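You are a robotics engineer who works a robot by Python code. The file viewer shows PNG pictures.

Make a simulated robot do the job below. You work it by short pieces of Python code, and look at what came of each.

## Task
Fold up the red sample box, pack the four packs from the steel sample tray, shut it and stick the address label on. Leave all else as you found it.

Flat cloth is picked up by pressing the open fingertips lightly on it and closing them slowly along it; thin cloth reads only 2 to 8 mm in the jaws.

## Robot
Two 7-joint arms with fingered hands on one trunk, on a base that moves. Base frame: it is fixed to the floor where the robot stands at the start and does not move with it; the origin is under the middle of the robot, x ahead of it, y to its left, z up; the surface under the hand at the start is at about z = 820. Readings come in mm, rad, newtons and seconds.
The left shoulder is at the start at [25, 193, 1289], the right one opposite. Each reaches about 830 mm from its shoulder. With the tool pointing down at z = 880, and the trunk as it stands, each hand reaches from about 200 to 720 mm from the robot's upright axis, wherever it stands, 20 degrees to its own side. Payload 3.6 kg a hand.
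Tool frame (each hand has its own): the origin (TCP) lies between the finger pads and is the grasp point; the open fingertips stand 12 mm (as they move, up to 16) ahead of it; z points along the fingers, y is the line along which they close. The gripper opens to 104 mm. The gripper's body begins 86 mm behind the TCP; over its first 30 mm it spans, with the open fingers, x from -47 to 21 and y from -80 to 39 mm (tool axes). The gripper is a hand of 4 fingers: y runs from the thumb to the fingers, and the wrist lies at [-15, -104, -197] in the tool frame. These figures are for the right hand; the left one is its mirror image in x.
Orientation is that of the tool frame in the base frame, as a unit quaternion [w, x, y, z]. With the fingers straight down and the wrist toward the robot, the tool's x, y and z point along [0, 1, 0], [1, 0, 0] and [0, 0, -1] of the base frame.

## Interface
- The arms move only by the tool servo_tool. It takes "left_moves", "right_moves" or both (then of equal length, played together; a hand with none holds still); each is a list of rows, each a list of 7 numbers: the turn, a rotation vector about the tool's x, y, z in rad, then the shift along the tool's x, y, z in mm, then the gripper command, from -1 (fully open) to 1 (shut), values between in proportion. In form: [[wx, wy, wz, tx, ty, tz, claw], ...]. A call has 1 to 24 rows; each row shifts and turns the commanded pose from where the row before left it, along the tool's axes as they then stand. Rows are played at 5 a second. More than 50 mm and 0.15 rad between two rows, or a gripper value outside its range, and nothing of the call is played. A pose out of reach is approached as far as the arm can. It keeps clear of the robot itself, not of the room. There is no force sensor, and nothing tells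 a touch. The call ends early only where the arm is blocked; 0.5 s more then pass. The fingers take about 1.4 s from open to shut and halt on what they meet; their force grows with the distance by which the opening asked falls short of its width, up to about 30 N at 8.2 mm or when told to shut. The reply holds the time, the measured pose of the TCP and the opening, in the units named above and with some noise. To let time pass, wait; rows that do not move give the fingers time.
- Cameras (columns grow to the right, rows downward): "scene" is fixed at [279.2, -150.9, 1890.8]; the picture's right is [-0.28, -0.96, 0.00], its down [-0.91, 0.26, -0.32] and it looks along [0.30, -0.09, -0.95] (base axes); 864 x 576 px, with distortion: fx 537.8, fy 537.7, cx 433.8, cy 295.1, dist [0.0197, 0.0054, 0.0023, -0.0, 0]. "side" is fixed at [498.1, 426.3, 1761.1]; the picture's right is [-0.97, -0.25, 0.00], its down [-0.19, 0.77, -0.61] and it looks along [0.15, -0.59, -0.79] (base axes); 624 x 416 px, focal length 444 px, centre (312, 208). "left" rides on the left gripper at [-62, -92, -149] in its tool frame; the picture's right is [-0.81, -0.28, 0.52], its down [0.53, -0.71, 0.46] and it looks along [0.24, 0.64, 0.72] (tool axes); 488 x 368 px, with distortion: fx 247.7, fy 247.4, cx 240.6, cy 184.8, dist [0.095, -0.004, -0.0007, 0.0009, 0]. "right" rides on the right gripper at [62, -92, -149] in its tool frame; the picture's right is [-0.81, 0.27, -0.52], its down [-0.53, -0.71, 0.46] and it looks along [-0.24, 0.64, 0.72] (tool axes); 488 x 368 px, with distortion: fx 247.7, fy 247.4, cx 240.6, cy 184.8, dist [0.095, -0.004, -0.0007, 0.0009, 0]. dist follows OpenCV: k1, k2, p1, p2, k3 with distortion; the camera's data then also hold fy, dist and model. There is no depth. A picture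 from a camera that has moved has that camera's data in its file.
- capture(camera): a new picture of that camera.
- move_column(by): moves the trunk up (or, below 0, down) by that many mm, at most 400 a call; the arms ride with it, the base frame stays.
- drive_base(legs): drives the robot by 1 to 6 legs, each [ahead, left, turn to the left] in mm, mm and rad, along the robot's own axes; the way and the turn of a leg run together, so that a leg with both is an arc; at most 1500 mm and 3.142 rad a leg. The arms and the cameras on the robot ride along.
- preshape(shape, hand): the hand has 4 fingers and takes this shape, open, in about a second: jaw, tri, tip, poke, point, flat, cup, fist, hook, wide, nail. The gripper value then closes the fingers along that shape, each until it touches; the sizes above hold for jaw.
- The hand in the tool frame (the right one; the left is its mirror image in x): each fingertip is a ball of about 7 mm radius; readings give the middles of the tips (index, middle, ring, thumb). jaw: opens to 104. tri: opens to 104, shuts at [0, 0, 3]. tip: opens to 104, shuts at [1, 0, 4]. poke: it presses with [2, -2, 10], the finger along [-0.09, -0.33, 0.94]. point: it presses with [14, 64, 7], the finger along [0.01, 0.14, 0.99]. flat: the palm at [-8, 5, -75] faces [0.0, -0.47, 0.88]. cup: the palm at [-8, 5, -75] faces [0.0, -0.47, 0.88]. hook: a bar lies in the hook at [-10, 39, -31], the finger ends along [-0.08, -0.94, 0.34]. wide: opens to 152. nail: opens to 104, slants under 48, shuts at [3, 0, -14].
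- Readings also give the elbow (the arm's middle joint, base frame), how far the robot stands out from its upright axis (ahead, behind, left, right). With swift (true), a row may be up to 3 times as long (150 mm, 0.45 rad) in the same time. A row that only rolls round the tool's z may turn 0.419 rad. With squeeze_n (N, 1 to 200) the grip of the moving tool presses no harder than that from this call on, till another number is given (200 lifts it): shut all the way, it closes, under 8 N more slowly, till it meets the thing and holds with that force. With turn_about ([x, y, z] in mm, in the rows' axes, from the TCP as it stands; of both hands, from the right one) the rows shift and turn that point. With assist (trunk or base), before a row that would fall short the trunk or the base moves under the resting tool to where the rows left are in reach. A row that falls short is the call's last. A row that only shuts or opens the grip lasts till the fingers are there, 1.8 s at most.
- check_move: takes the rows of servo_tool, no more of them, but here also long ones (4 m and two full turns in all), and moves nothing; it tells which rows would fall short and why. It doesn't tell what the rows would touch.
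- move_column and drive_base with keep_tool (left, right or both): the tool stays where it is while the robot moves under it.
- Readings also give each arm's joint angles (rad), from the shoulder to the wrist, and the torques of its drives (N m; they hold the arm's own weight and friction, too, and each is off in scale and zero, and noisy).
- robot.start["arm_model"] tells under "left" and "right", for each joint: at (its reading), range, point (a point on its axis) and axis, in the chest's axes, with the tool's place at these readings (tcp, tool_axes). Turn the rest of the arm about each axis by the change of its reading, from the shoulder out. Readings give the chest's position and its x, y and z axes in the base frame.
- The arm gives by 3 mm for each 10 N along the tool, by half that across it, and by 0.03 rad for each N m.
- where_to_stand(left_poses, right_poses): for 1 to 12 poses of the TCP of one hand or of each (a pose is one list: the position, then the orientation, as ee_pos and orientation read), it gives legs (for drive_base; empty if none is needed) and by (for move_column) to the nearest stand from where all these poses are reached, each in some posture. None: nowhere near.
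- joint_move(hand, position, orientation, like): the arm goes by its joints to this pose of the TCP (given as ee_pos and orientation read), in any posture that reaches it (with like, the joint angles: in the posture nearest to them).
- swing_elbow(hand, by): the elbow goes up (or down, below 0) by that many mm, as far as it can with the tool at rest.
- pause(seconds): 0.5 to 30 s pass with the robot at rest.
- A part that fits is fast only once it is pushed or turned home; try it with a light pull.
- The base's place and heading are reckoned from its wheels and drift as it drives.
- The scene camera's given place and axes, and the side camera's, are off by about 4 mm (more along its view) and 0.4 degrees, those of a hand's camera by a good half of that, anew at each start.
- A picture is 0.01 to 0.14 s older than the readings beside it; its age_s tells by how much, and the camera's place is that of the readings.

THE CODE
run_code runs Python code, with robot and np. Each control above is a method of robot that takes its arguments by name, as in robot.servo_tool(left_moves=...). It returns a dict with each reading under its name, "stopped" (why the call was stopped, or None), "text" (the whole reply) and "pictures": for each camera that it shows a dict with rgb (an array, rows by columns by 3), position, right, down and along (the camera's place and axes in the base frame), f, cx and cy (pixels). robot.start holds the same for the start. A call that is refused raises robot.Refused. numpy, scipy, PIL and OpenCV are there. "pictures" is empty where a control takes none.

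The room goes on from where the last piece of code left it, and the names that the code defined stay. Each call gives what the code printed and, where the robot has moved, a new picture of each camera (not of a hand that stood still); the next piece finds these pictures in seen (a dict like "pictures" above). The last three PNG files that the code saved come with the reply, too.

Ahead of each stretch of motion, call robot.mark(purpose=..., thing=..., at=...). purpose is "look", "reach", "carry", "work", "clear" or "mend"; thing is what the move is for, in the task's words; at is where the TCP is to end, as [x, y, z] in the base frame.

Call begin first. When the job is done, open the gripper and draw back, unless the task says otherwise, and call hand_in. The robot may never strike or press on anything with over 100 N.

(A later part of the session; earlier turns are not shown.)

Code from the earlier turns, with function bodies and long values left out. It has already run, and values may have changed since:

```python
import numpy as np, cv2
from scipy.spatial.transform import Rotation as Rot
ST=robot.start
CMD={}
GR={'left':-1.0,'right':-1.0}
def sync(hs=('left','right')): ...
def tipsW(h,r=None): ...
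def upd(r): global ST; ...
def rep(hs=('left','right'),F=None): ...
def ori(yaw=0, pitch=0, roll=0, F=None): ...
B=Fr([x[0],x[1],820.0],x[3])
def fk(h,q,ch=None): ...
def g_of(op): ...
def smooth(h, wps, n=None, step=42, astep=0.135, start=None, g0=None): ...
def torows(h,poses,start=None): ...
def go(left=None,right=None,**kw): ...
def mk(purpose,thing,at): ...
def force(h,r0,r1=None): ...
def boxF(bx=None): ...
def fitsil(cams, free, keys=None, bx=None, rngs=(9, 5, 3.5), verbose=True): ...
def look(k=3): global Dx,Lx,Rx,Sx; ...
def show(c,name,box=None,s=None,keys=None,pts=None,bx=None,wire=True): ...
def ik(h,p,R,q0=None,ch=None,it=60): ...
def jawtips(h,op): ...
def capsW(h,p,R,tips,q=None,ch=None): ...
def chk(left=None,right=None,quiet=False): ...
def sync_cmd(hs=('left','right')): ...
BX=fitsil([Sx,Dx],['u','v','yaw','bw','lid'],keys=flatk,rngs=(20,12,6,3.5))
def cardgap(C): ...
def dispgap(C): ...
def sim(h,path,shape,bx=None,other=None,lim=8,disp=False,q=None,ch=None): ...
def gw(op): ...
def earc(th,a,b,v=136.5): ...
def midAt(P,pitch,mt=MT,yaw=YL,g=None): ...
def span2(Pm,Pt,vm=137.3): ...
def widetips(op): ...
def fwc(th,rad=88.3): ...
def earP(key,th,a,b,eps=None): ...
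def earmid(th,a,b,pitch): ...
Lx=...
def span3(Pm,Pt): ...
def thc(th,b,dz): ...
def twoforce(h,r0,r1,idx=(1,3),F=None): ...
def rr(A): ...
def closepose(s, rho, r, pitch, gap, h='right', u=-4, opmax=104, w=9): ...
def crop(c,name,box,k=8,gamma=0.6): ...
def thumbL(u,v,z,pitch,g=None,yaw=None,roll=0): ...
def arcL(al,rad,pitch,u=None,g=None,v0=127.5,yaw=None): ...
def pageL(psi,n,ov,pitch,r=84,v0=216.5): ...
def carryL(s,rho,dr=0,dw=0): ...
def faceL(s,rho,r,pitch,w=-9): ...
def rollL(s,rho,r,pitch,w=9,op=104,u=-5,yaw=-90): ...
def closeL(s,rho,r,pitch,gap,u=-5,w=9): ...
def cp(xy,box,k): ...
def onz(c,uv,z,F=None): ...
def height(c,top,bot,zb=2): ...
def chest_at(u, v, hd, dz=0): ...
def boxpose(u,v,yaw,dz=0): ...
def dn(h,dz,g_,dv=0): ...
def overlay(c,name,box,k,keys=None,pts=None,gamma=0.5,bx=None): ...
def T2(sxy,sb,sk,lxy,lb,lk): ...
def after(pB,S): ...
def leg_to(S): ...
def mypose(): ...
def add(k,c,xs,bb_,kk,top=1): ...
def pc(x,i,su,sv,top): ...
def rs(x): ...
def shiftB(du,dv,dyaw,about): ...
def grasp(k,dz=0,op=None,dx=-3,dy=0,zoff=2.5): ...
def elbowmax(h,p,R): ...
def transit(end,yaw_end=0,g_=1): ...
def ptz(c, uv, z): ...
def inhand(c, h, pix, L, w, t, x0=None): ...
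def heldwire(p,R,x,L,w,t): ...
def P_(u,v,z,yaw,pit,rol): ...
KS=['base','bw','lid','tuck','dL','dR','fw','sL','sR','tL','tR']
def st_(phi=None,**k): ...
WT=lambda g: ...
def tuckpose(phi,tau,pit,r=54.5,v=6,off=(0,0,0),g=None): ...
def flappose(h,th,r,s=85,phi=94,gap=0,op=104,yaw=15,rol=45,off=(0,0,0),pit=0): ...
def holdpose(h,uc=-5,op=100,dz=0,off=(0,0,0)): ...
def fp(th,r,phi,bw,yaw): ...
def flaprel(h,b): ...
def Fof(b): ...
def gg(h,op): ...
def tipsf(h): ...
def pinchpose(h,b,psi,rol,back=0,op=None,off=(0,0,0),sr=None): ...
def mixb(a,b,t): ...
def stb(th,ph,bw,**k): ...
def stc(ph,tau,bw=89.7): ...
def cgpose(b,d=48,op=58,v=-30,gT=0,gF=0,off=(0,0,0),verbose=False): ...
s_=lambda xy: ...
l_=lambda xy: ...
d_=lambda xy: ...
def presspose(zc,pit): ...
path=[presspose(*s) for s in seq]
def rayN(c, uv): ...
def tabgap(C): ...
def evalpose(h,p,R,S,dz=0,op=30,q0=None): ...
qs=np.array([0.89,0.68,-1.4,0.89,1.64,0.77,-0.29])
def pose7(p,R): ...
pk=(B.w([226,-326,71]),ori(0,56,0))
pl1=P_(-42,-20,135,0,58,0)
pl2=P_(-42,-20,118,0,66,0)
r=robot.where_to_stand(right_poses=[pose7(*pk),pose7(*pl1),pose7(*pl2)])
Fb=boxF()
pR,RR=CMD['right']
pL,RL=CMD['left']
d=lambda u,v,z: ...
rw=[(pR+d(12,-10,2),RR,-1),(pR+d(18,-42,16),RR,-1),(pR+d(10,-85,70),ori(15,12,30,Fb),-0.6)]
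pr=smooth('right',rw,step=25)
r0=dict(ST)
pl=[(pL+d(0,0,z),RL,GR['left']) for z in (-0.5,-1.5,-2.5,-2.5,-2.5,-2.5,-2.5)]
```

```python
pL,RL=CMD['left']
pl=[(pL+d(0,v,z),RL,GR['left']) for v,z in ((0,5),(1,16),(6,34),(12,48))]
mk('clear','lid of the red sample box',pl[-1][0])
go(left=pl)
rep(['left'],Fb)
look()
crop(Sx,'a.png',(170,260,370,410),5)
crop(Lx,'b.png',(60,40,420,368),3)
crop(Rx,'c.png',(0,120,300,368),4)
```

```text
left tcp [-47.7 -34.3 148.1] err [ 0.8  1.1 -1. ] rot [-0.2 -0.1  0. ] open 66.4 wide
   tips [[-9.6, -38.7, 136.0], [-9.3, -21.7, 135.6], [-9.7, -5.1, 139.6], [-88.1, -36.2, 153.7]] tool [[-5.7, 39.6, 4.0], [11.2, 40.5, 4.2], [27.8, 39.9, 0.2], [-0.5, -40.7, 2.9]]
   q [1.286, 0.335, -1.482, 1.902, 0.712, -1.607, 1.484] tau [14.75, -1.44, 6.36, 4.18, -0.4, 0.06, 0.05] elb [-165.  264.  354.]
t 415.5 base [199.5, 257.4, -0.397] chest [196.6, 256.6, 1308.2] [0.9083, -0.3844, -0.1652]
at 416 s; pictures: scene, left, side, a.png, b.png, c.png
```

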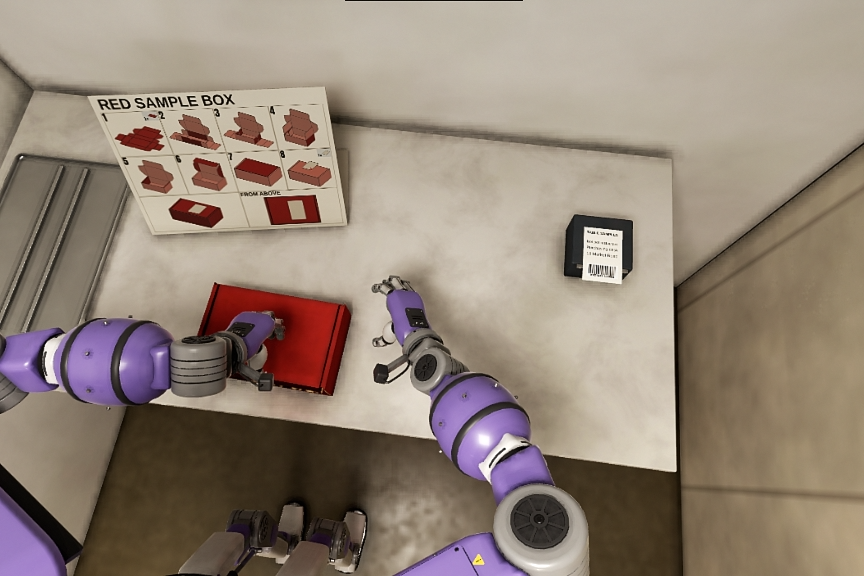

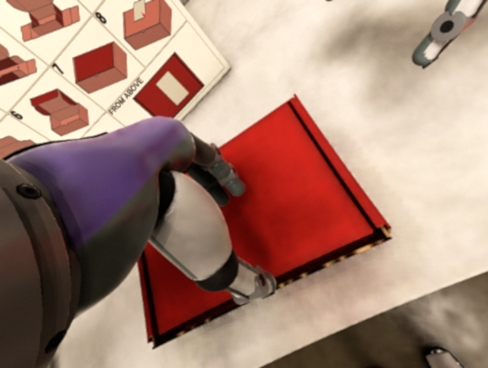

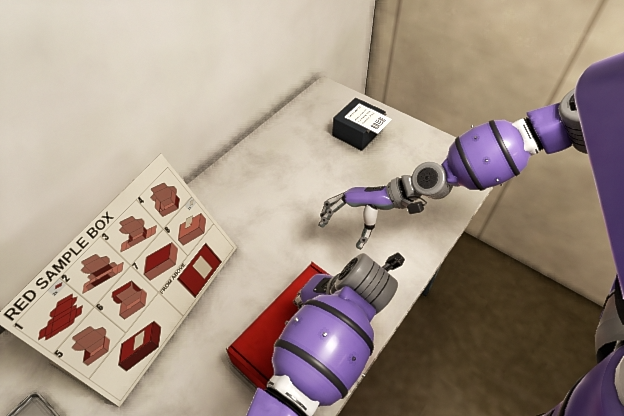

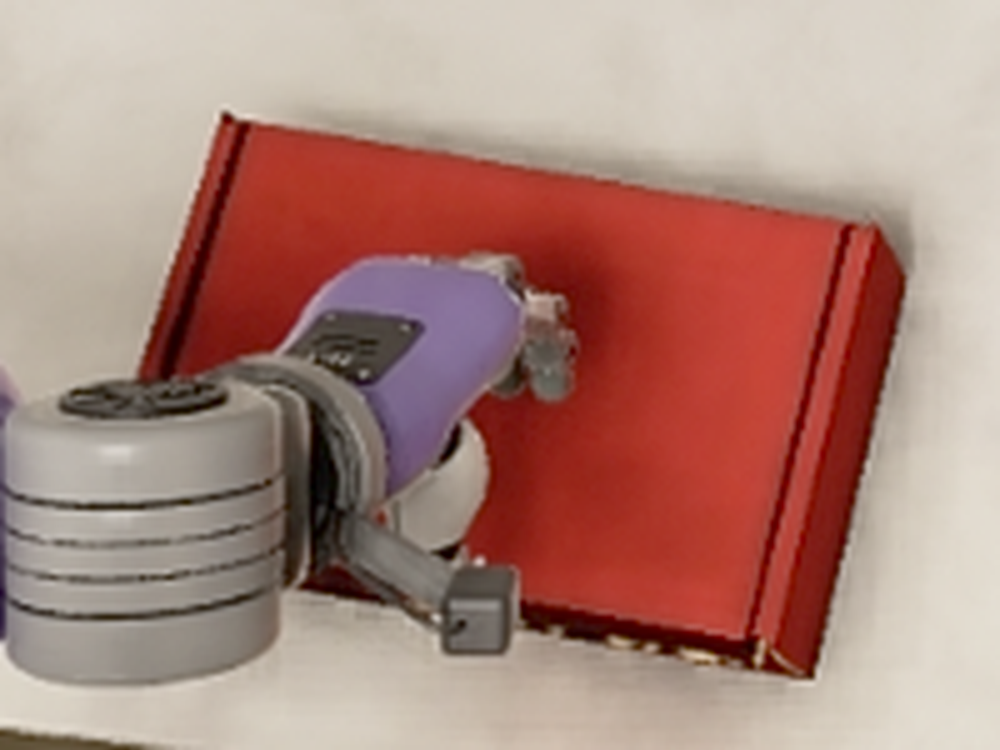

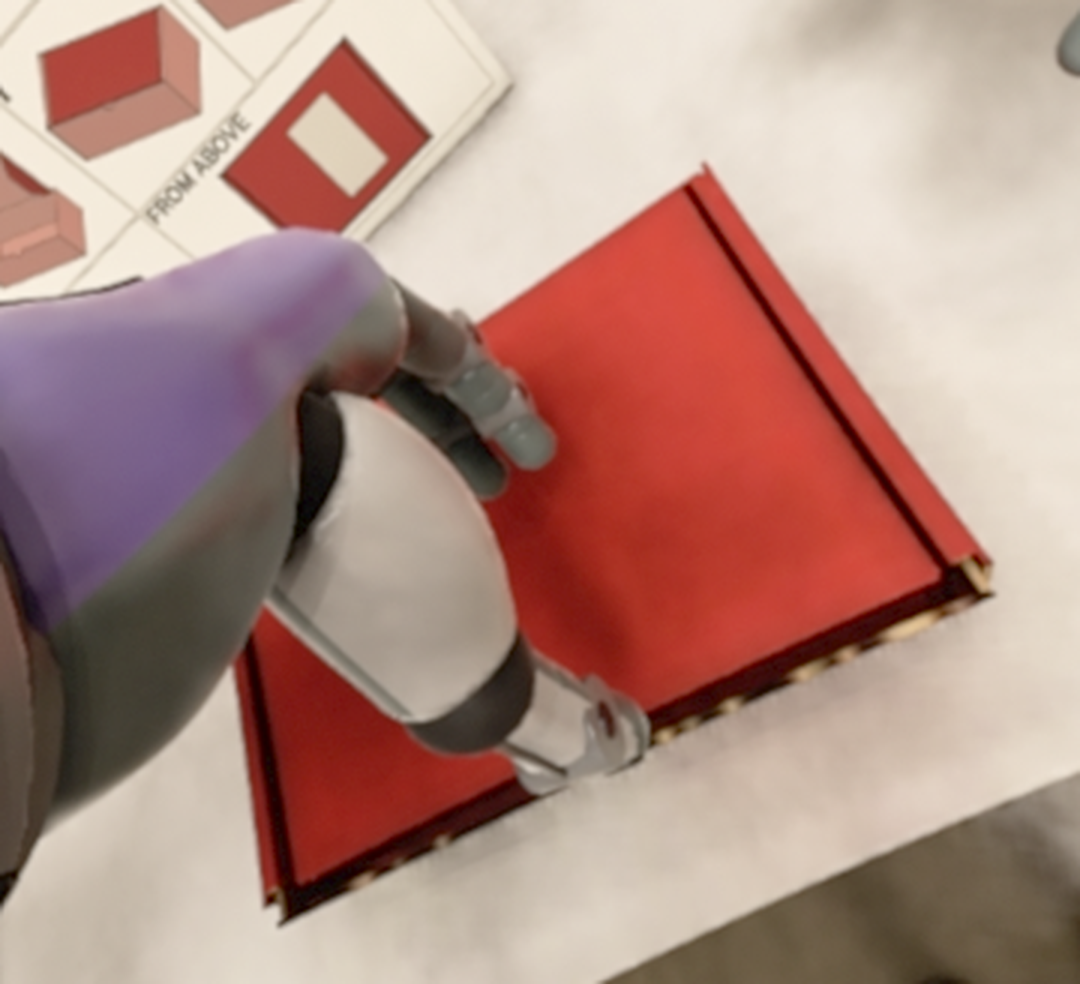

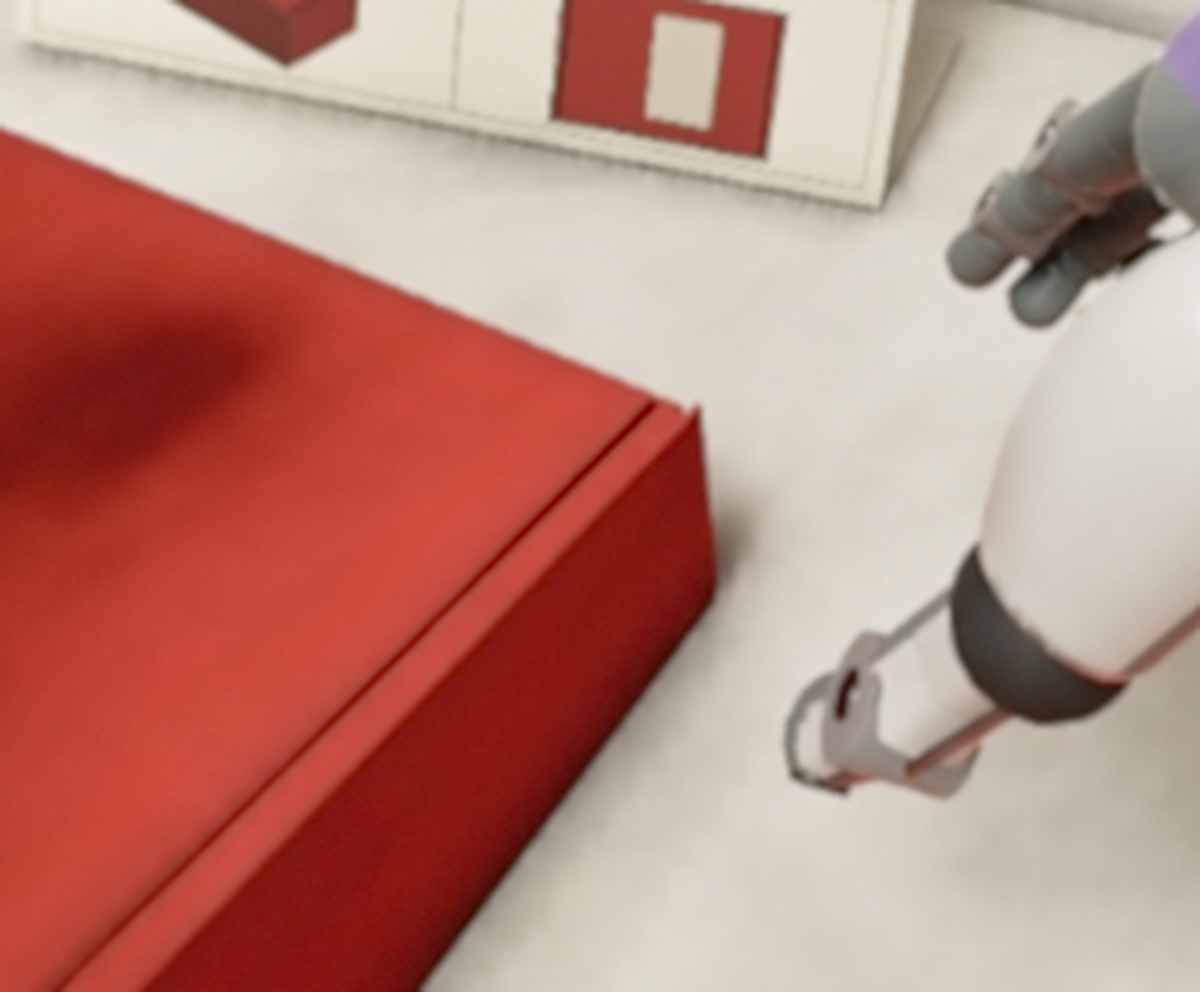

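```python
def here(p,R,S):
    # pose that has, to the present stand, the relation which (p,R) has to stand S
    me=mypose(); Rz=Rot.from_euler('z',me[2]-S[2],degrees=True)
    pB=Rz.apply(B.l(p)-[S[0],S[1],0])+[me[0],me[1],0]
    return B.w(pB),Rz.as_matrix()@R
pk=(B.w([226,-326,71]),ori(0,56,0)); pl1=P_(-42,-20,135,0,58,0); pl2=P_(-42,-20,116,0,66,0)
lf=P_(52,10,96,-50,10,0)
for S in [(-420,100,20),(-440,100,25),(-430,120,30),(-450,110,35),(-470,70,30),(-470,100,40)]:
    for nm,(p,R) in (('pick',pk),('pl1',pl1),('pl2',pl2)):
        q,e,m,C,pts=evalpose('right',p,R,S,q0=qs,op=2)
        Rz=Rot.from_euler('z',-S[2],degrees=True)
        print(S,nm,'e',round(e),'marg',round(m,2),q.round(2),'elb',Rz.apply(B.l(pts[3])-[S[0],S[1],0]).round(0),'wr',Rz.apply(B.l(pts[5])-[S[0],S[1],0]).round(0))
    q,e,m,C,pts=evalpose('left',*lf,S,op=2); print('   left',round(e),round(m,2),q.round(2))
    r=robot.where_to_stand(right_poses=[pose7(*here(*x,S)) for x in (pk,pl1,pl2)],left_poses=[pose7(*here(*lf,S))]*3)
    print('   ',r['text'].replace('\n',' '))
```

```text
(-420, 100, 20) pick e 0 marg 0.69 [ 0.63  1.02 -1.4   0.72  1.7   0.99  0.12] elb [ 104. -446.  319.] wr [ 248. -559.   95.]
(-420, 100, 20) pl1 e 0 marg 0.35 [ 0.51 -0.01 -1.29  1.4   1.82  1.66 -1.52] elb [ 131. -164.  195.] wr [229. 105. 151.]
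(-420, 100, 20) pl2 e 0 marg 0.33 [ 0.47 -0.07 -1.26  1.18  1.63  1.64 -1.36] elb [ 118. -146.  192.] wr [229. 105. 101.]
   left 0 0.84 [ 1.12  0.44 -1.15  1.12  1.67 -0.86 -0.96]
    legs: [[0.0, 75.0, 0.0]] by: -300.0
(-440, 100, 25) pick e 0 marg 0.6 [ 0.57  1.03 -1.38  0.63  1.74  1.    0.19] elb [  93. -447.  316.] wr [ 216. -587.   95.]
(-440, 100, 25) pl1 e 0 marg 0.32 [ 0.54  0.06 -1.25  1.43  1.87  1.69 -1.51] elb [ 141. -186.  197.] wr [256.  76. 151.]
(-440, 100, 25) pl2 e 0 marg 0.32 [ 0.52  0.01 -1.26  1.21  1.72  1.69 -1.35] elb [ 135. -169.  196.] wr [256.  76. 101.]
   left 0 0.62 [ 1.2   0.22 -1.18  0.83  1.75 -0.91 -1.12]
    legs: [[75.0, 0.0, 0.0]] by: -200.0
(-430, 120, 30) pick e 0 marg 0.59 [ 0.4   1.09 -1.37  0.63  1.84  1.09  0.27] elb [  61. -459.  323.] wr [ 145. -616.   95.]
(-430, 120, 30) pl1 e 0 marg 0.27 [ 0.46  0.16 -1.19  1.56  1.82  1.74 -1.55] elb [ 118. -217.  189.] wr [243.  41. 151.]
(-430, 120, 30) pl2 e 0 marg 0.26 [ 0.46  0.12 -1.22  1.36  1.69  1.75 -1.39] elb [ 116. -204.  188.] wr [243.  41. 101.]
   left 0 0.5 [ 1.18  0.1  -1.14  0.81  1.65 -0.94 -1.1 ]
    legs: [] by: -300.0
(-450, 110, 35) pick e 0 marg 0.53 [ 0.32  1.09 -1.33  0.57  1.9   1.1   0.31] elb [  48. -458.  319.] wr [ 113. -630.   95.]
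(-450, 110, 35) pl1 e 0 marg 0.23 [ 0.5   0.21 -1.16  1.56  1.89  1.78 -1.53] elb [ 130. -235.  196.] wr [268.  17. 151.]
(-450, 110, 35) pl2 e 0 marg 0.25 [ 0.47  0.15 -1.15  1.35  1.72  1.75 -1.39] elb [ 121. -217.  190.] wr [268.  17. 101.]
   left 6 0.16 [ 1.34 -0.23 -1.4   0.2   2.11 -0.99 -1.49]
    legs: [[75.0, 0.0, 0.0]] by: -200.0
(-470, 70, 30) pick e 0 marg 0.6 [ 0.53  1.04 -1.34  0.63  1.81  1.    0.16] elb [  87. -449.  316.] wr [ 205. -593.   95.]
(-470, 70, 30) pl1 e 0 marg 0.33 [ 0.61  0.05 -1.18  1.32  1.92  1.68 -1.48] elb [ 161. -182.  207.] wr [302.  64. 151.]
(-470, 70, 30) pl2 e 0 marg 0.34 [ 0.59 -0.02 -1.18  1.08  1.76  1.67 -1.31] elb [ 154. -161.  205.] wr [302.  64. 101.]
   left 17 0.16 [ 1.39 -0.11 -1.68  0.2   2.47 -0.98 -1.55]
    legs: [[75.0, 0.0, 0.0]] by: -300.0
(-470, 100, 40) pick e 0 marg 0.43 [ 0.24  1.06 -1.29  0.46  1.94  1.09  0.37] elb [  36. -454.  310.] wr [  80. -643.   95.]
(-470, 100, 40) pl1 e 0 marg 0.23 [ 0.5   0.26 -1.09  1.56  1.91  1.78 -1.52] elb [ 131. -249.  198.] wr [290. -12. 151.]
(-470, 100, 40) pl2 e 0 marg 0.23 [ 0.49  0.21 -1.11  1.35  1.78  1.78 -1.37] elb [ 129. -234.  195.] wr [290. -12. 101.]
   left 36 0.09 [ 1.35 -0.31 -1.41  0.19  2.09 -0.95 -1.49]
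    legs: [[75.0, -75.0, 0.0]] by: -300.0
at 416 s; pictures: scene, side
```

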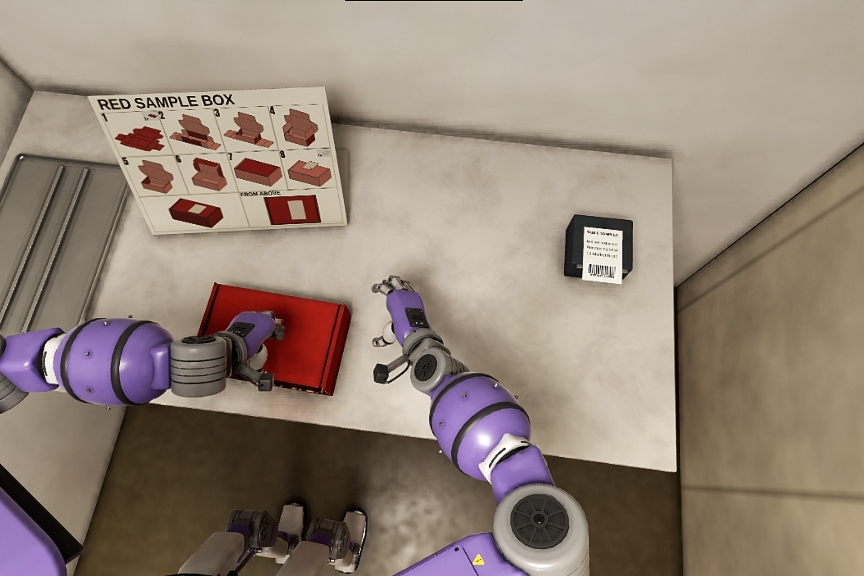

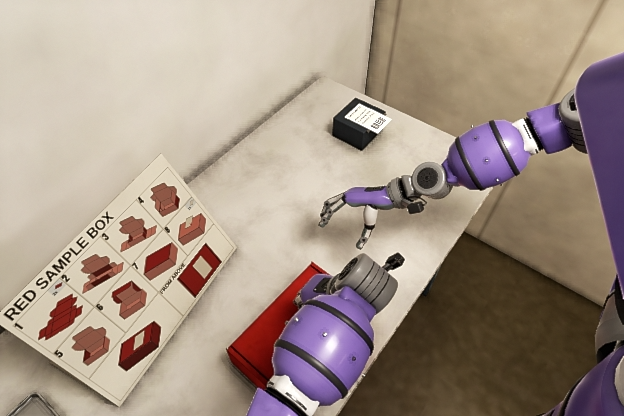

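```python
for S in [(-380,70,5),(-390,60,0),(-400,30,0),(-380,100,10),(-380,30,0)]:
    r=robot.where_to_stand(right_poses=[pose7(*here(*pk,S)),pose7(*here(pk[0]+[0,0,90],pk[1],S))]); print(S,'pick',r['text'].replace('\n',' '))
for S in [(-480,300,0),(-500,330,0),(-520,330,0),(-500,380,0),(-480,280,15),(-460,220,20),(-480,360,10)]:
    r=robot.where_to_stand(right_poses=[pose7(*here(*x,S)) for x in (pl1,pl2)]); 
    r2=robot.where_to_stand(left_poses=[pose7(*here(*lf,S))])
    q,e,m,C,pts=evalpose('left',*lf,S,op=2)
    print(S,'place',r['text'].replace('\n',' '),'| left',r2['text'].replace('\n',' '),q.round(2))
```

```text
(-380, 70, 5) pick legs: [] by: -100.0
(-390, 60, 0) pick legs: [] by: -100.0
(-400, 30, 0) pick legs: [] by: -100.0
(-380, 100, 10) pick legs: [] by: -100.0
(-380, 30, 0) pick legs: [] by: -100.0
(-480, 300, 0) place legs: [] by: 0.0 | left legs: [] by: -100.0 [ 1.14  0.45 -1.26  1.25  1.26 -0.63 -0.29]
(-500, 330, 0) place legs: [] by: 0.0 | left legs: [] by: -100.0 [ 1.15  0.31 -1.21  1.09  1.27 -0.65 -0.35]
(-520, 330, 0) place legs: [[0.0, 75.0, 0.0]] by: 0.0 | left legs: [] by: -100.0 [ 1.14  0.23 -1.11  0.94  1.3  -0.69 -0.51]
(-500, 380, 0) place legs: [] by: 0.0 | left legs: [] by: -100.0 [ 1.19  0.19 -1.27  1.    1.22 -0.62 -0.27]
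(-480, 280, 15) place legs: [] by: 0.0 | left legs: [] by: -100.0 [ 1.12  0.07 -1.09  0.92  1.32 -0.78 -0.68]
(-460, 220, 20) place legs: [] by: 0.0 | left legs: [] by: -100.0 [ 1.11  0.12 -1.09  0.96  1.41 -0.84 -0.79]
(-480, 360, 10) place legs: [] by: 0.0 | left legs: [] by: -100.0 [ 1.16  0.04 -1.24  0.94  1.24 -0.67 -0.42]
at 416 s; pictures: scene, side
```

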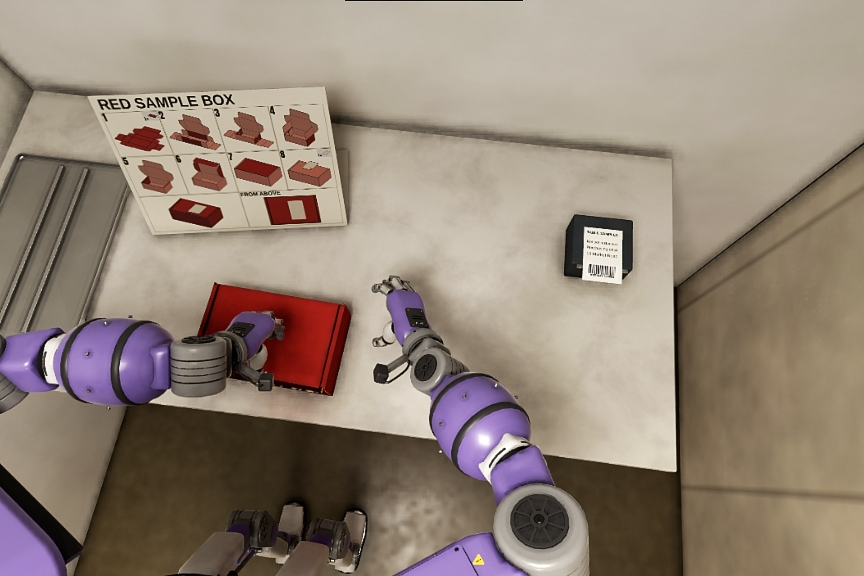

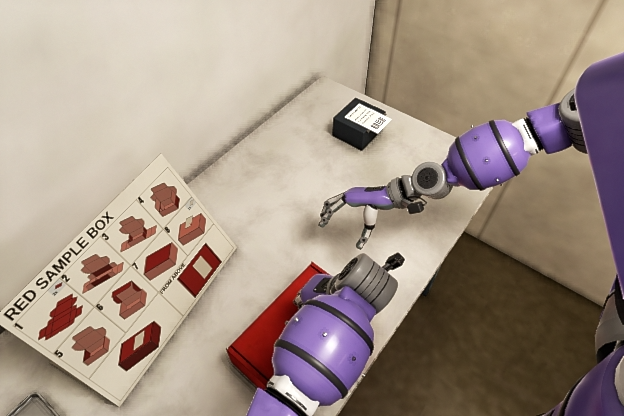

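```python
def longchk(h,poses):
    path=[(p,R,GR[h]) for p,R in poses]
    r=robot.check_move(**{h+'_moves':torows(h,path)})
    print(' | '.join(l for l in r['text'].split('\n') if 'fingertips at the last' not in l))
for S in [(-380,70,5),(-380,30,0),(-360,40,0)]:
    print(S); longchk('right',[here(pk[0]+B.R@[-100,0,90],ori(0,45,0),S),here(*pk,S)])
print('left'); longchk('left',[here(*lf,(-480,300,0))])
print('place'); longchk('right',[here(*pl1,(-480,300,0)),here(*pl2,(-480,300,0))])
print('place1'); longchk('right',[here(*pl1,(-440,100,25)),here(*pl2,(-440,100,25))])
```

```text
(-380, 70, 5)
every row is in reach
(-380, 30, 0)
every row is in reach
(-360, 40, 0)
every row is in reach
left
every row is in reach
place
every row is in reach
place1
every row is in reach
at 416 s; pictures: scene, side
```

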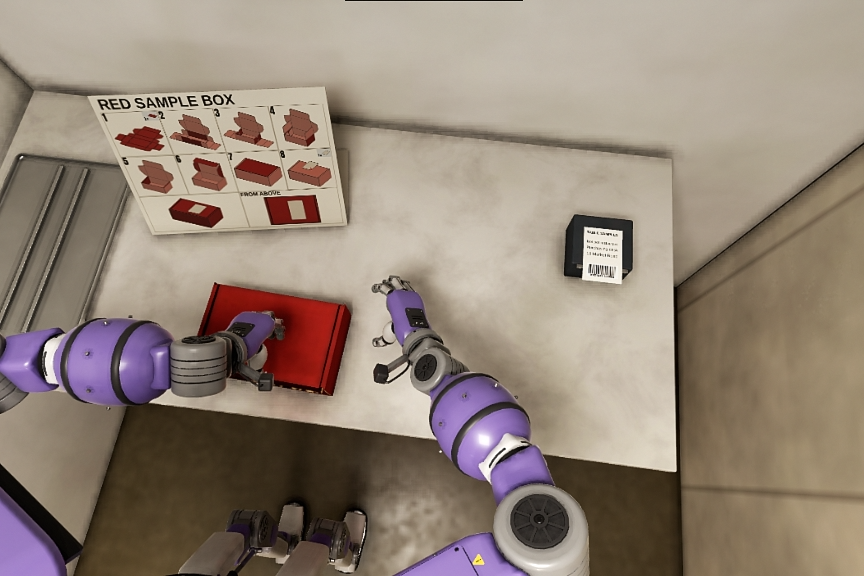

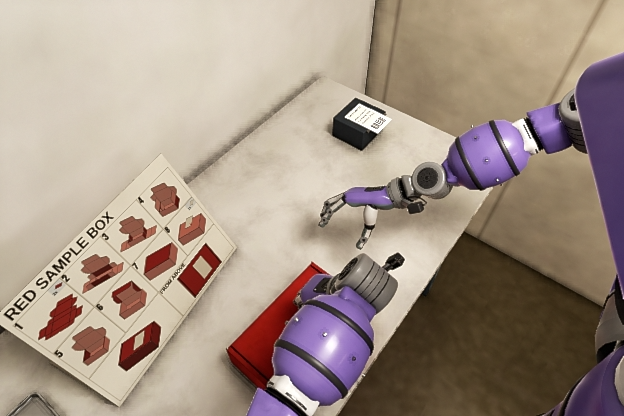

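```python
for S in [(-420,100,20),(-425,90,20),(-430,80,20),(-440,100,25),(-410,90,15)]:
    seq=[(pk[0]+B.R@[-100,0,70],ori(0,45,0)),(pk[0]+B.R@[-40,0,10],pk[1]),pk,(pk[0]+B.R@[-20,0,90],ori(0,60,0)),(B.w([60,0,190]),ori(0,58,0)),P_(-42,-20,165,0,58,0),pl1,pl2,P_(-110,-40,150,0,58,0)]
    print(S); longchk('right',[here(*x,S) for x in seq])
    longchk('left',[here(*x,S) for x in [P_(40,90,170,-50,10,0),lf]])
    q=None
    for p,R in seq:
        q,e=ik('right',p,R,q,ch=chest_at(*S)); print('   ',round(e),q.round(2))
```

```text
(-420, 100, 20)
right hand would fall short: row 6 (row 6: the arm would meet the robot's body; short by 71.0 mm and 0.017 rad; another posture of the arm reaches the last pose; with assist the robot looks for a place from which the rows are in reach)
every row is in reach
    0 [ 1.43  1.59 -2.34  1.61 -1.15 -0.98  2.91]
    14 [ 0.11  1.1  -0.66  1.12 -1.57 -0.87  2.97]
    26 [ 0.31  1.04 -0.78  0.98 -1.57 -0.81  2.97]
    1 [-0.01  1.2  -0.44  1.25 -1.57 -0.83  2.97]
    0 [ 0.03  0.79 -0.67  2.16 -1.21 -1.22  1.68]
    0 [ 0.32 -0.09 -1.02  1.51 -1.56 -1.43  1.49]
    0 [ 0.32 -0.09 -1.03  1.4  -1.58 -1.43  1.59]
    0 [ 0.36 -0.11 -1.09  1.18 -1.69 -1.51  1.79]
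    0 [ 0.19 -0.06 -1.14  1.57 -1.66 -1.54  1.51]
(-425, 90, 20)
right hand would fall short: row 6 (row 6: the arm would meet the robot's body; short by 92.0 mm and 0.017 rad; another posture of the arm reaches the last pose; with assist the robot looks for a place from which the rows are in reach)
every row is in reach
    0 [ 1.43  1.57 -2.32  1.63 -1.12 -0.98  2.88]
    10 [ 0.15  1.09 -0.7   1.11 -1.57 -0.87  2.97]
    23 [ 0.34  1.03 -0.81  0.96 -1.57 -0.8   2.97]
    0 [ 0.2   1.27 -0.77  1.26 -1.43 -0.92  2.96]
    0 [ 0.23  0.87 -0.91  2.14 -1.14 -1.37  1.72]
    0 [ 0.46 -0.06 -1.17  1.47 -1.41 -1.56  1.51]
    0 [ 0.45 -0.07 -1.18  1.35 -1.42 -1.56  1.61]
    0 [ 0.48 -0.1  -1.23  1.12 -1.53 -1.61  1.8 ]
    0 [ 0.34 -0.04 -1.27  1.53 -1.51 -1.68  1.51]
(-430, 80, 20)
every row is in reach
every row is in reach
    0 [ 1.43  1.56 -2.31  1.64 -1.09 -0.98  2.85]
    6 [ 0.19  1.08 -0.73  1.09 -1.57 -0.87  2.97]
    20 [ 0.38  1.01 -0.83  0.95 -1.57 -0.8   2.97]
    0 [ 0.23  1.26 -0.79  1.27 -1.41 -0.91  2.93]
    0 [ 0.27  0.85 -0.93  2.12 -1.13 -1.37  1.71]
    0 [ 0.49 -0.08 -1.18  1.42 -1.39 -1.57  1.52]
    0 [ 0.48 -0.09 -1.19  1.3  -1.4  -1.57  1.63]
    0 [ 0.51 -0.14 -1.24  1.07 -1.5  -1.62  1.82]
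    0 [ 0.37 -0.06 -1.28  1.49 -1.48 -1.69  1.52]
(-440, 100, 25)
every row is in reach
every row is in reach
    0 [ 1.43  1.64 -2.38  1.57 -1.13 -1.01  2.97]
    18 [-0.05  1.09 -0.47  1.1  -1.57 -0.85  2.97]
    31 [ 0.17  1.04 -0.6   0.96 -1.57 -0.79  2.97]
    6 [-0.21  1.18 -0.21  1.23 -1.57 -0.81  2.97]
    0 [-0.09  0.77 -0.5   2.15 -1.2  -1.18  1.69]
    0 [ 0.29 -0.07 -0.89  1.54 -1.59 -1.38  1.48]
    0 [ 0.3  -0.08 -0.9   1.43 -1.6  -1.39  1.59]
    0 [ 0.35 -0.08 -0.96  1.21 -1.72 -1.48  1.79]
    0 [ 0.16 -0.05 -1.01  1.6  -1.68 -1.49  1.51]
(-410, 90, 15)
right hand would fall short: row 6 (row 6: the arm would meet the robot's body; short by 93.0 mm and 0.035 rad; another posture of the arm reaches the last pose; with assist the robot looks for a place from which the rows are in reach)
every row is in reach
    0 [ 1.42  1.51 -2.28  1.64 -1.12 -0.95  2.84]
    7 [ 0.33  1.08 -0.9   1.11 -1.57 -0.88  2.97]
    20 [ 0.49  1.   -0.98  0.96 -1.57 -0.81  2.97]
    0 [ 0.39  1.24 -0.94  1.27 -1.45 -0.89  2.93]
    0 [ 0.35  0.85 -1.06  2.13 -1.13 -1.38  1.71]
    0 [ 0.48 -0.09 -1.28  1.44 -1.38 -1.59  1.52]
    0 [ 0.47 -0.11 -1.29  1.32 -1.39 -1.58  1.62]
    0 [ 0.49 -0.15 -1.35  1.09 -1.49 -1.63  1.81]
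    0 [ 0.37 -0.07 -1.39  1.51 -1.48 -1.71  1.52]
at 416 s; pictures: scene, side
```

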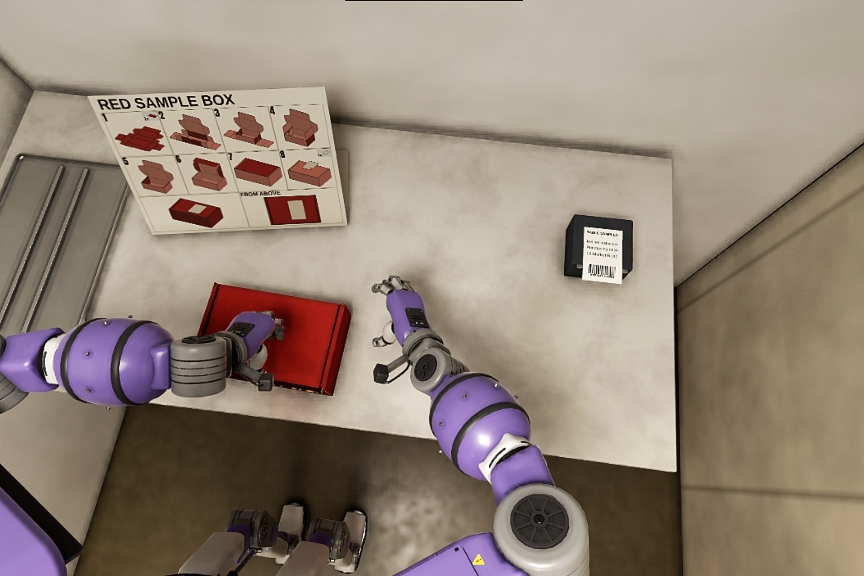

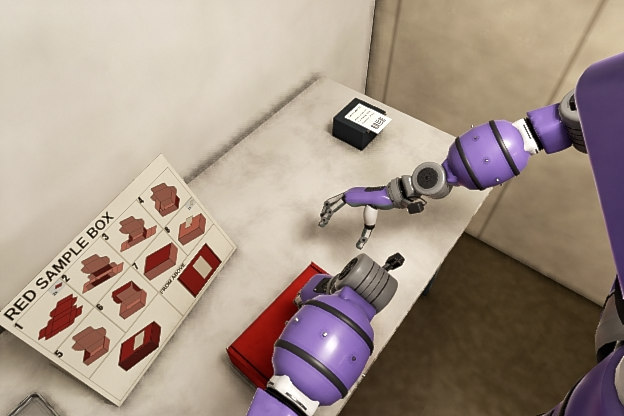

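```python
S1=(-438,97,25)
leg=leg_to(S1); print(leg)
for h in ('left','right'):
    print(h,[after(B.l(t),S1).round(0).tolist() for t in tipsW(h)])
mk('reach','address label',B.w(after(B.l(CMD['right'][0]),S1)))
r=upd(robot.drive_base(legs=[leg])); print(r.get('stopped'))
sync(['left','right']); sync_cmd(); look()
print(mypose())
b0=dict(BX)
bf=fitsil([Sx,Dx],['u','v','yaw'],KS,b0); bh=fitsil([Lx,Rx],['u','v','yaw'],KS,b0,rngs=(16,9,5,3.5))
show(Lx,'a.png',(0,0,488,368),2,bx=bh); show(Rx,'b.png',(0,0,488,368),2,bx=bh)
```

```text
[-67.9381619025779, -197.28692300992512, 0.4314898826117148]
left [[-30.0, 237.0, 136.0], [-36.0, 253.0, 136.0], [-42.0, 268.0, 140.0], [-104.0, 210.0, 154.0]]
right [[131.0, 140.0, 143.0], [140.0, 128.0, 134.0], [149.0, 116.0, 129.0], [52.0, 87.0, 123.0]]
None
left cmd shift [0.1 1.7 0.9] 0.12
right cmd shift [-1.1  0.7  0.2] 0.04
(np.float64(-431.9), np.float64(90.9), np.float64(24.9))
{'u': (26.9, 0.2), 'v': (299.1, 0.2), 'yaw': (-3.0, 0.1)} n [121, 141] rms 0.62
{'u': (23.9, 0.2), 'v': (299.8, 0.3), 'yaw': (-2.7, 0.1)} n [102, 147] rms 0.66
at 418 s; pictures: scene, right, left, side, a.png, b.png
```

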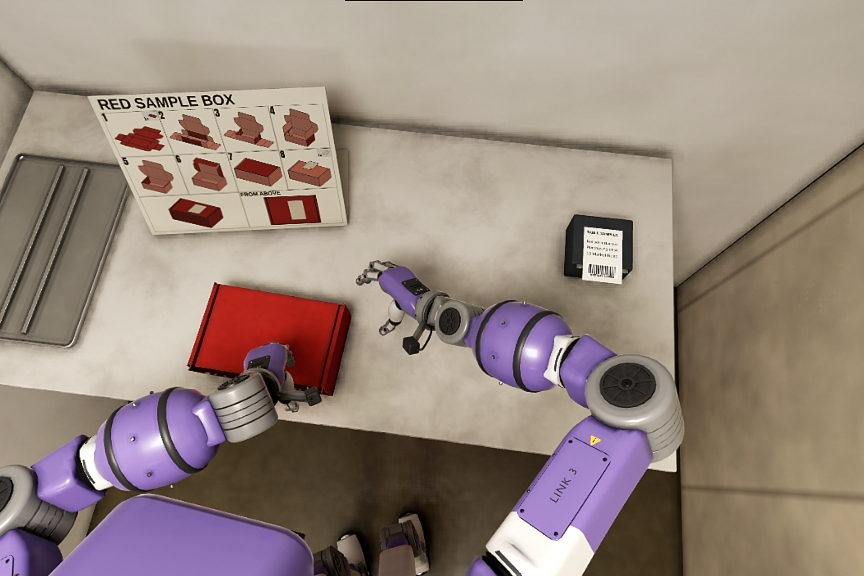

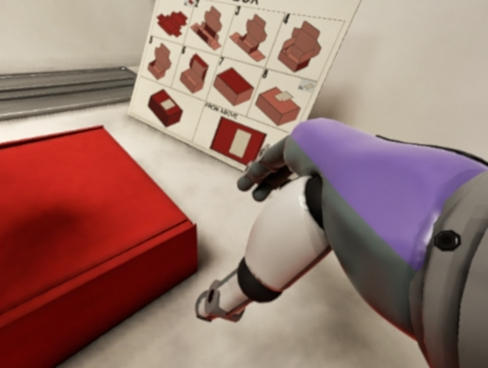

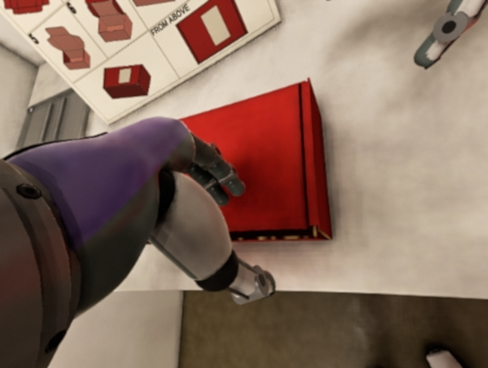

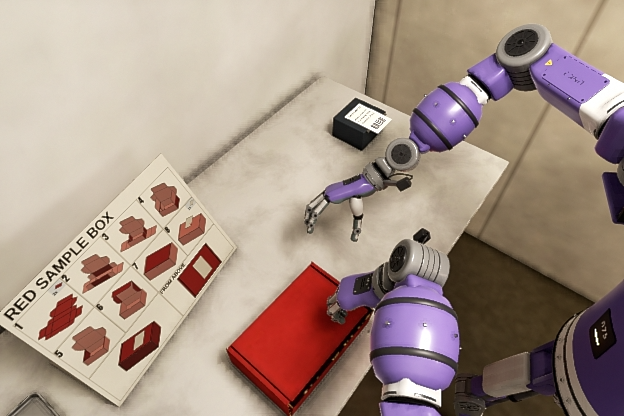

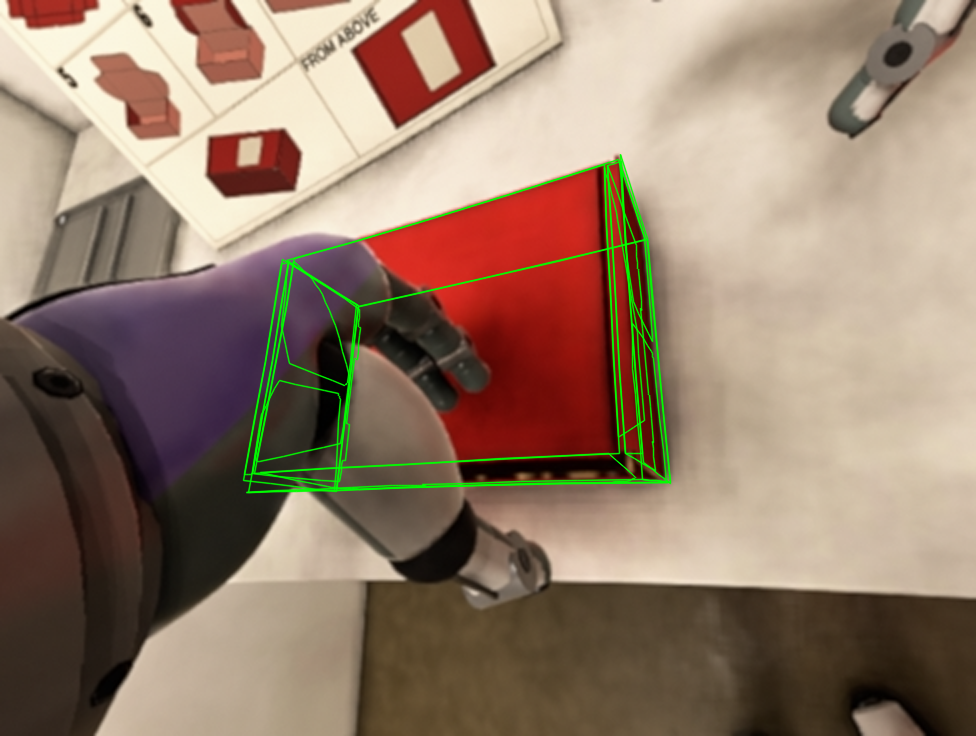

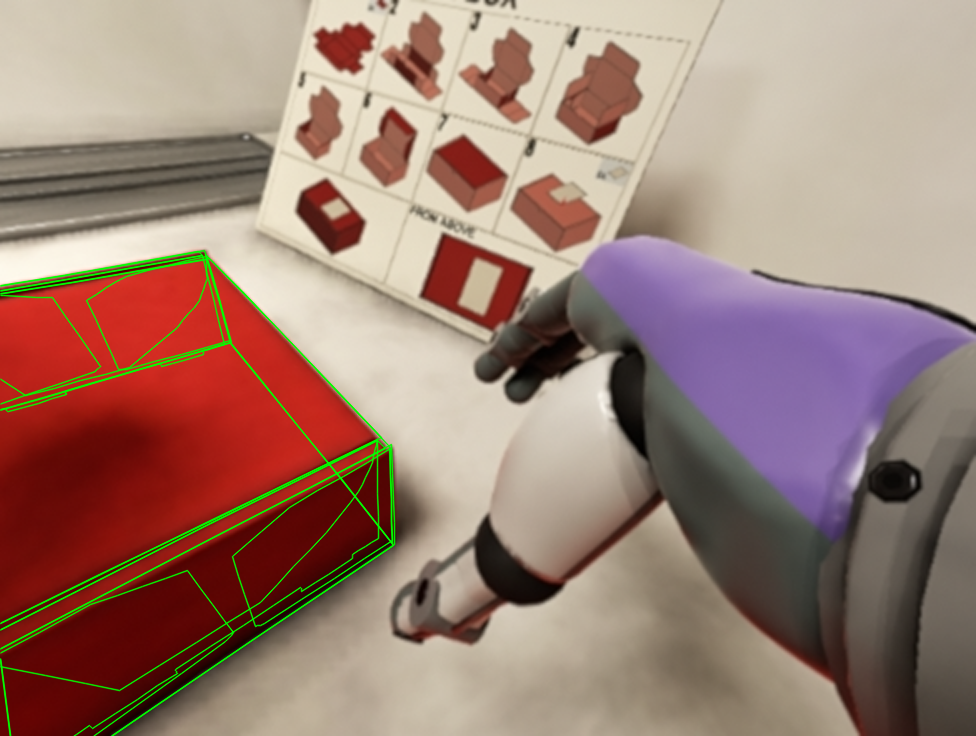

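```python
shiftB(bh['u']-bf['u'],bh['v']-bf['v'],bh['yaw']-bf['yaw'],(bf['u'],bf['v']))
BX.update(u=bf['u'],v=bf['v'],yaw=bf['yaw']); Fb=boxF(); look()
pg=(B.w([150,-326,112]),ori(0,50,0))
q0=np.array(ST['right_joint angles']); q1,e=ik('right',*pg,np.array([0.6,1.1,-1.4,1.0,1.7,1.0,0.1])); print(q0,q1.round(2),e)
for t in np.linspace(0,1,11):
    q=q0+(q1-q0)*t; p,R,pts,_=fk('right',q,None); C=capsW('right',p,R,jawtips('right',86),q)
    print(round(t,1),B.l(p).round(0),'z',(B.R.T@R[:,2]).round(2),'y',(B.R.T@R[:,1]).round(2),'tab',tabgap(C),'disp',round(dispgap(C)),'card',round(cardgap(C)),'elb',B.l(pts[3]).round(0))
path=smooth('right',[(pg[0],pg[1],g_of(40))]); print(len(path)); chk(right=path)
```

```text
[ 1.623  1.112 -2.128  1.738 -0.599 -0.079  2.683] [ 0.48  1.45 -1.47  1.38  2.    1.12 -0.12] 0.0038598394972118545
Traceback (most recent call last):
  File "code245", line 7, in <module>
    print(round(t,1),B.l(p).round(0),'z',(B.R.T@R[:,2]).round(2),'y',(B.R.T@R[:,1]).round(2),'tab',tabgap(C),'disp',round(dispgap(C)),'card',round(cardgap(C)),'elb',B.l(pts[3]).round(0))
                                                                                                                    ~~~~~^^^^^^^^^^^^
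TypeError: type tuple doesn't define __round__ method
at 418 s; pictures: none, as the robot has not moved
```

```python
for t in np.linspace(0,1,11):
    q=q0+(q1-q0)*t; p,R,pts,_=fk('right',q,None); C=capsW('right',p,R,jawtips('right',86),q)
    print(round(t,1),B.l(p).round(0),'z',(B.R.T@R[:,2]).round(2),'y',(B.R.T@R[:,1]).round(2),'tab',tabgap(C),'disp',dispgap(C),'card',cardgap(C),'elb',B.l(pts[3]).round(0))
path=smooth('right',[(pg[0],pg[1],g_of(40))]); print(len(path)); chk(right=path)
q=None
for p,R,g in path:
    q,e=ik('right',p,R,q); print(q.round(2),round(e))
```

```text
0.0 [ 94. 105. 134.] z [-0.12  0.52 -0.85] y [0.85 0.5  0.18] tab 115 disp (297, 'wrist') card (216, 'r2') elb [ -86. -254.  450.]
0.1 [ 68.  82. 101.] z [-0.23  0.49 -0.84] y [0.84 0.53 0.08] tab 82 disp (273, 'wrist') card (230, 'r2') elb [ -95. -264.  436.]
0.2 [44. 64. 82.] z [-0.31  0.5  -0.81] y [0.83 0.56 0.03] tab 59 disp (251, 'wrist') card (251, 'r2') elb [-106. -274.  424.]
0.3 [29. 49. 75.] z [-0.34  0.56 -0.76] y [0.82 0.57 0.04] tab 51 disp (232, 'wrist') card (269, 'r2') elb [-117. -284.  415.]
0.4 [27. 32. 75.] z [-0.31  0.64 -0.71] y [0.84 0.54 0.11] tab 54 disp (217, 'wrist') card (280, 'r2') elb [-129. -294.  408.]
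0.5 [39.  9. 79.] z [-0.2   0.71 -0.67] y [0.86 0.46 0.22] tab 58 disp (208, 'wrist') card (287, 'r2') elb [-141. -304.  404.]
0.6 [ 63. -25.  84.] z [-0.02  0.75 -0.66] y [0.88 0.33 0.35] tab 56 disp (204, 'p') card (302, 'm2') elb [-153. -313.  403.]
0.7 [ 93. -76.  88.] z [ 0.21  0.72 -0.66] y [0.86 0.19 0.48] tab 54 disp (163, 'p') card (332, 'i2') elb [-165. -322.  404.]
0.8 [ 123. -144.   92.] z [ 0.45  0.59 -0.67] y [0.8  0.07 0.6 ] tab 52 disp (118, 'r1') card (384, 'i2') elb [-175. -331.  408.]
0.9 [ 145. -229.   99.] z [ 0.66  0.34 -0.67] y [0.72 0.   0.7 ] tab 54 disp (57, 'r2') card (461, 'i2') elb [-184. -338.  413.]
1.0 [ 150. -326.  112.] z [ 0.77  0.   -0.64] y [0.64 0.   0.77] tab 64 disp (69, 'm2') card (555, 'i2') elb [-192. -344.  420.]
12
every row is in reach
[ 1.64  1.17 -2.16  1.78 -0.61 -0.14  2.65] 0
[ 1.63  1.26 -2.17  1.83 -0.65 -0.22  2.62] 0
[ 1.59  1.35 -2.16  1.86 -0.73 -0.29  2.62] 0
[ 1.55  1.42 -2.16  1.87 -0.84 -0.37  2.67] 0
[ 1.52  1.48 -2.18  1.86 -0.94 -0.46  2.72] 0
[ 1.49  1.52 -2.2   1.83 -1.03 -0.56  2.78] 0
[ 1.45  1.54 -2.22  1.79 -1.09 -0.67  2.83] 0
[ 1.42  1.54 -2.25  1.73 -1.13 -0.79  2.88] 0
[ 1.38  1.53 -2.28  1.65 -1.14 -0.91  2.93] 0
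[ 1.03  1.51 -1.99  1.56 -1.14 -1.02  2.97] 0
[-0.03  1.45 -0.87  1.44 -1.2  -1.02  2.97] 0
[-0.21  1.39 -0.63  1.38 -1.26 -1.    2.97] 0
at 418 s; pictures: scene, side
```

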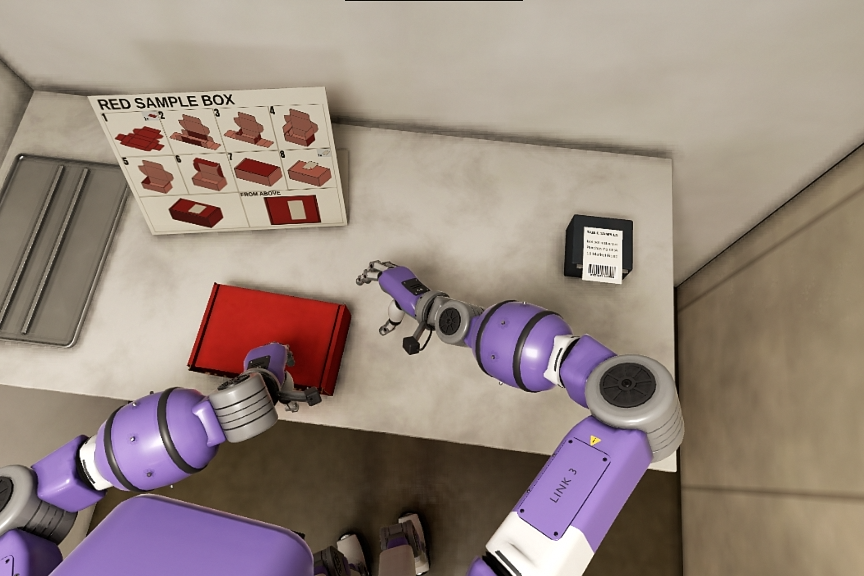

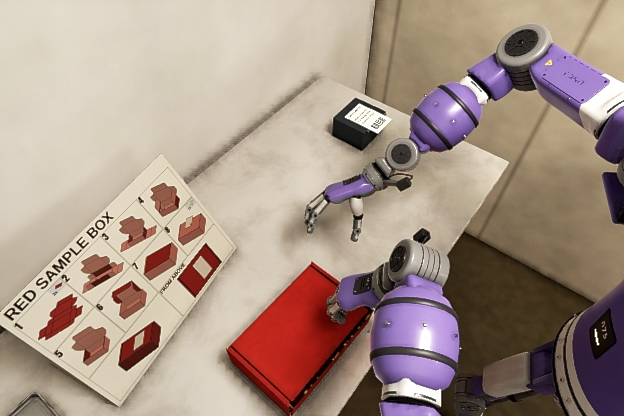

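```python
p7=pose7(*pg)
mk('reach','address label',pg[0])
r=upd(robot.joint_move(hand='right',position=p7[:3],orientation=p7[3:],like=[float(x) for x in q1])); print(r.get('stopped'))
CMD['right']=(pg[0].copy(),pg[1].copy())
rep(['right'],B); look()
crop(Rx,'a.png',(0,0,488,368),3)
crop(Sx,'b.png',(520,190,700,380),5)
crop(Dx,'c.png',(310,60,480,200),6)
```

```text
None
right tcp [ 150.6 -326.5  113. ] err [ 0.6 -0.5  1. ] rot [-0.2 -0.1 -0. ] open 83.1 jaw
   tips [[185.3, -319.8, 148.1], [184.8, -337.6, 147.4], [182.6, -353.4, 150.2], [121.7, -326.4, 74.0]] tool [[6.6, 49.2, 4.1], [-11.2, 48.3, 4.2], [-27.0, 49.0, 0.7], [0.2, -48.5, 2.9]]
   q [0.492, 1.445, -1.487, 1.368, 1.998, 1.115, -0.106] tau [5.82, 14.41, 3.56, -0.9, 0.08, 0.97, 0.04] elb [-192. -345.  418.]
t 421.3 base [98.5, 71.1, 0.031] chest [93.3, 71.9, 1308.3] [0.986, 0.0313, -0.164]
at 421 s; pictures: scene, right, side, a.png, b.png, c.png
```

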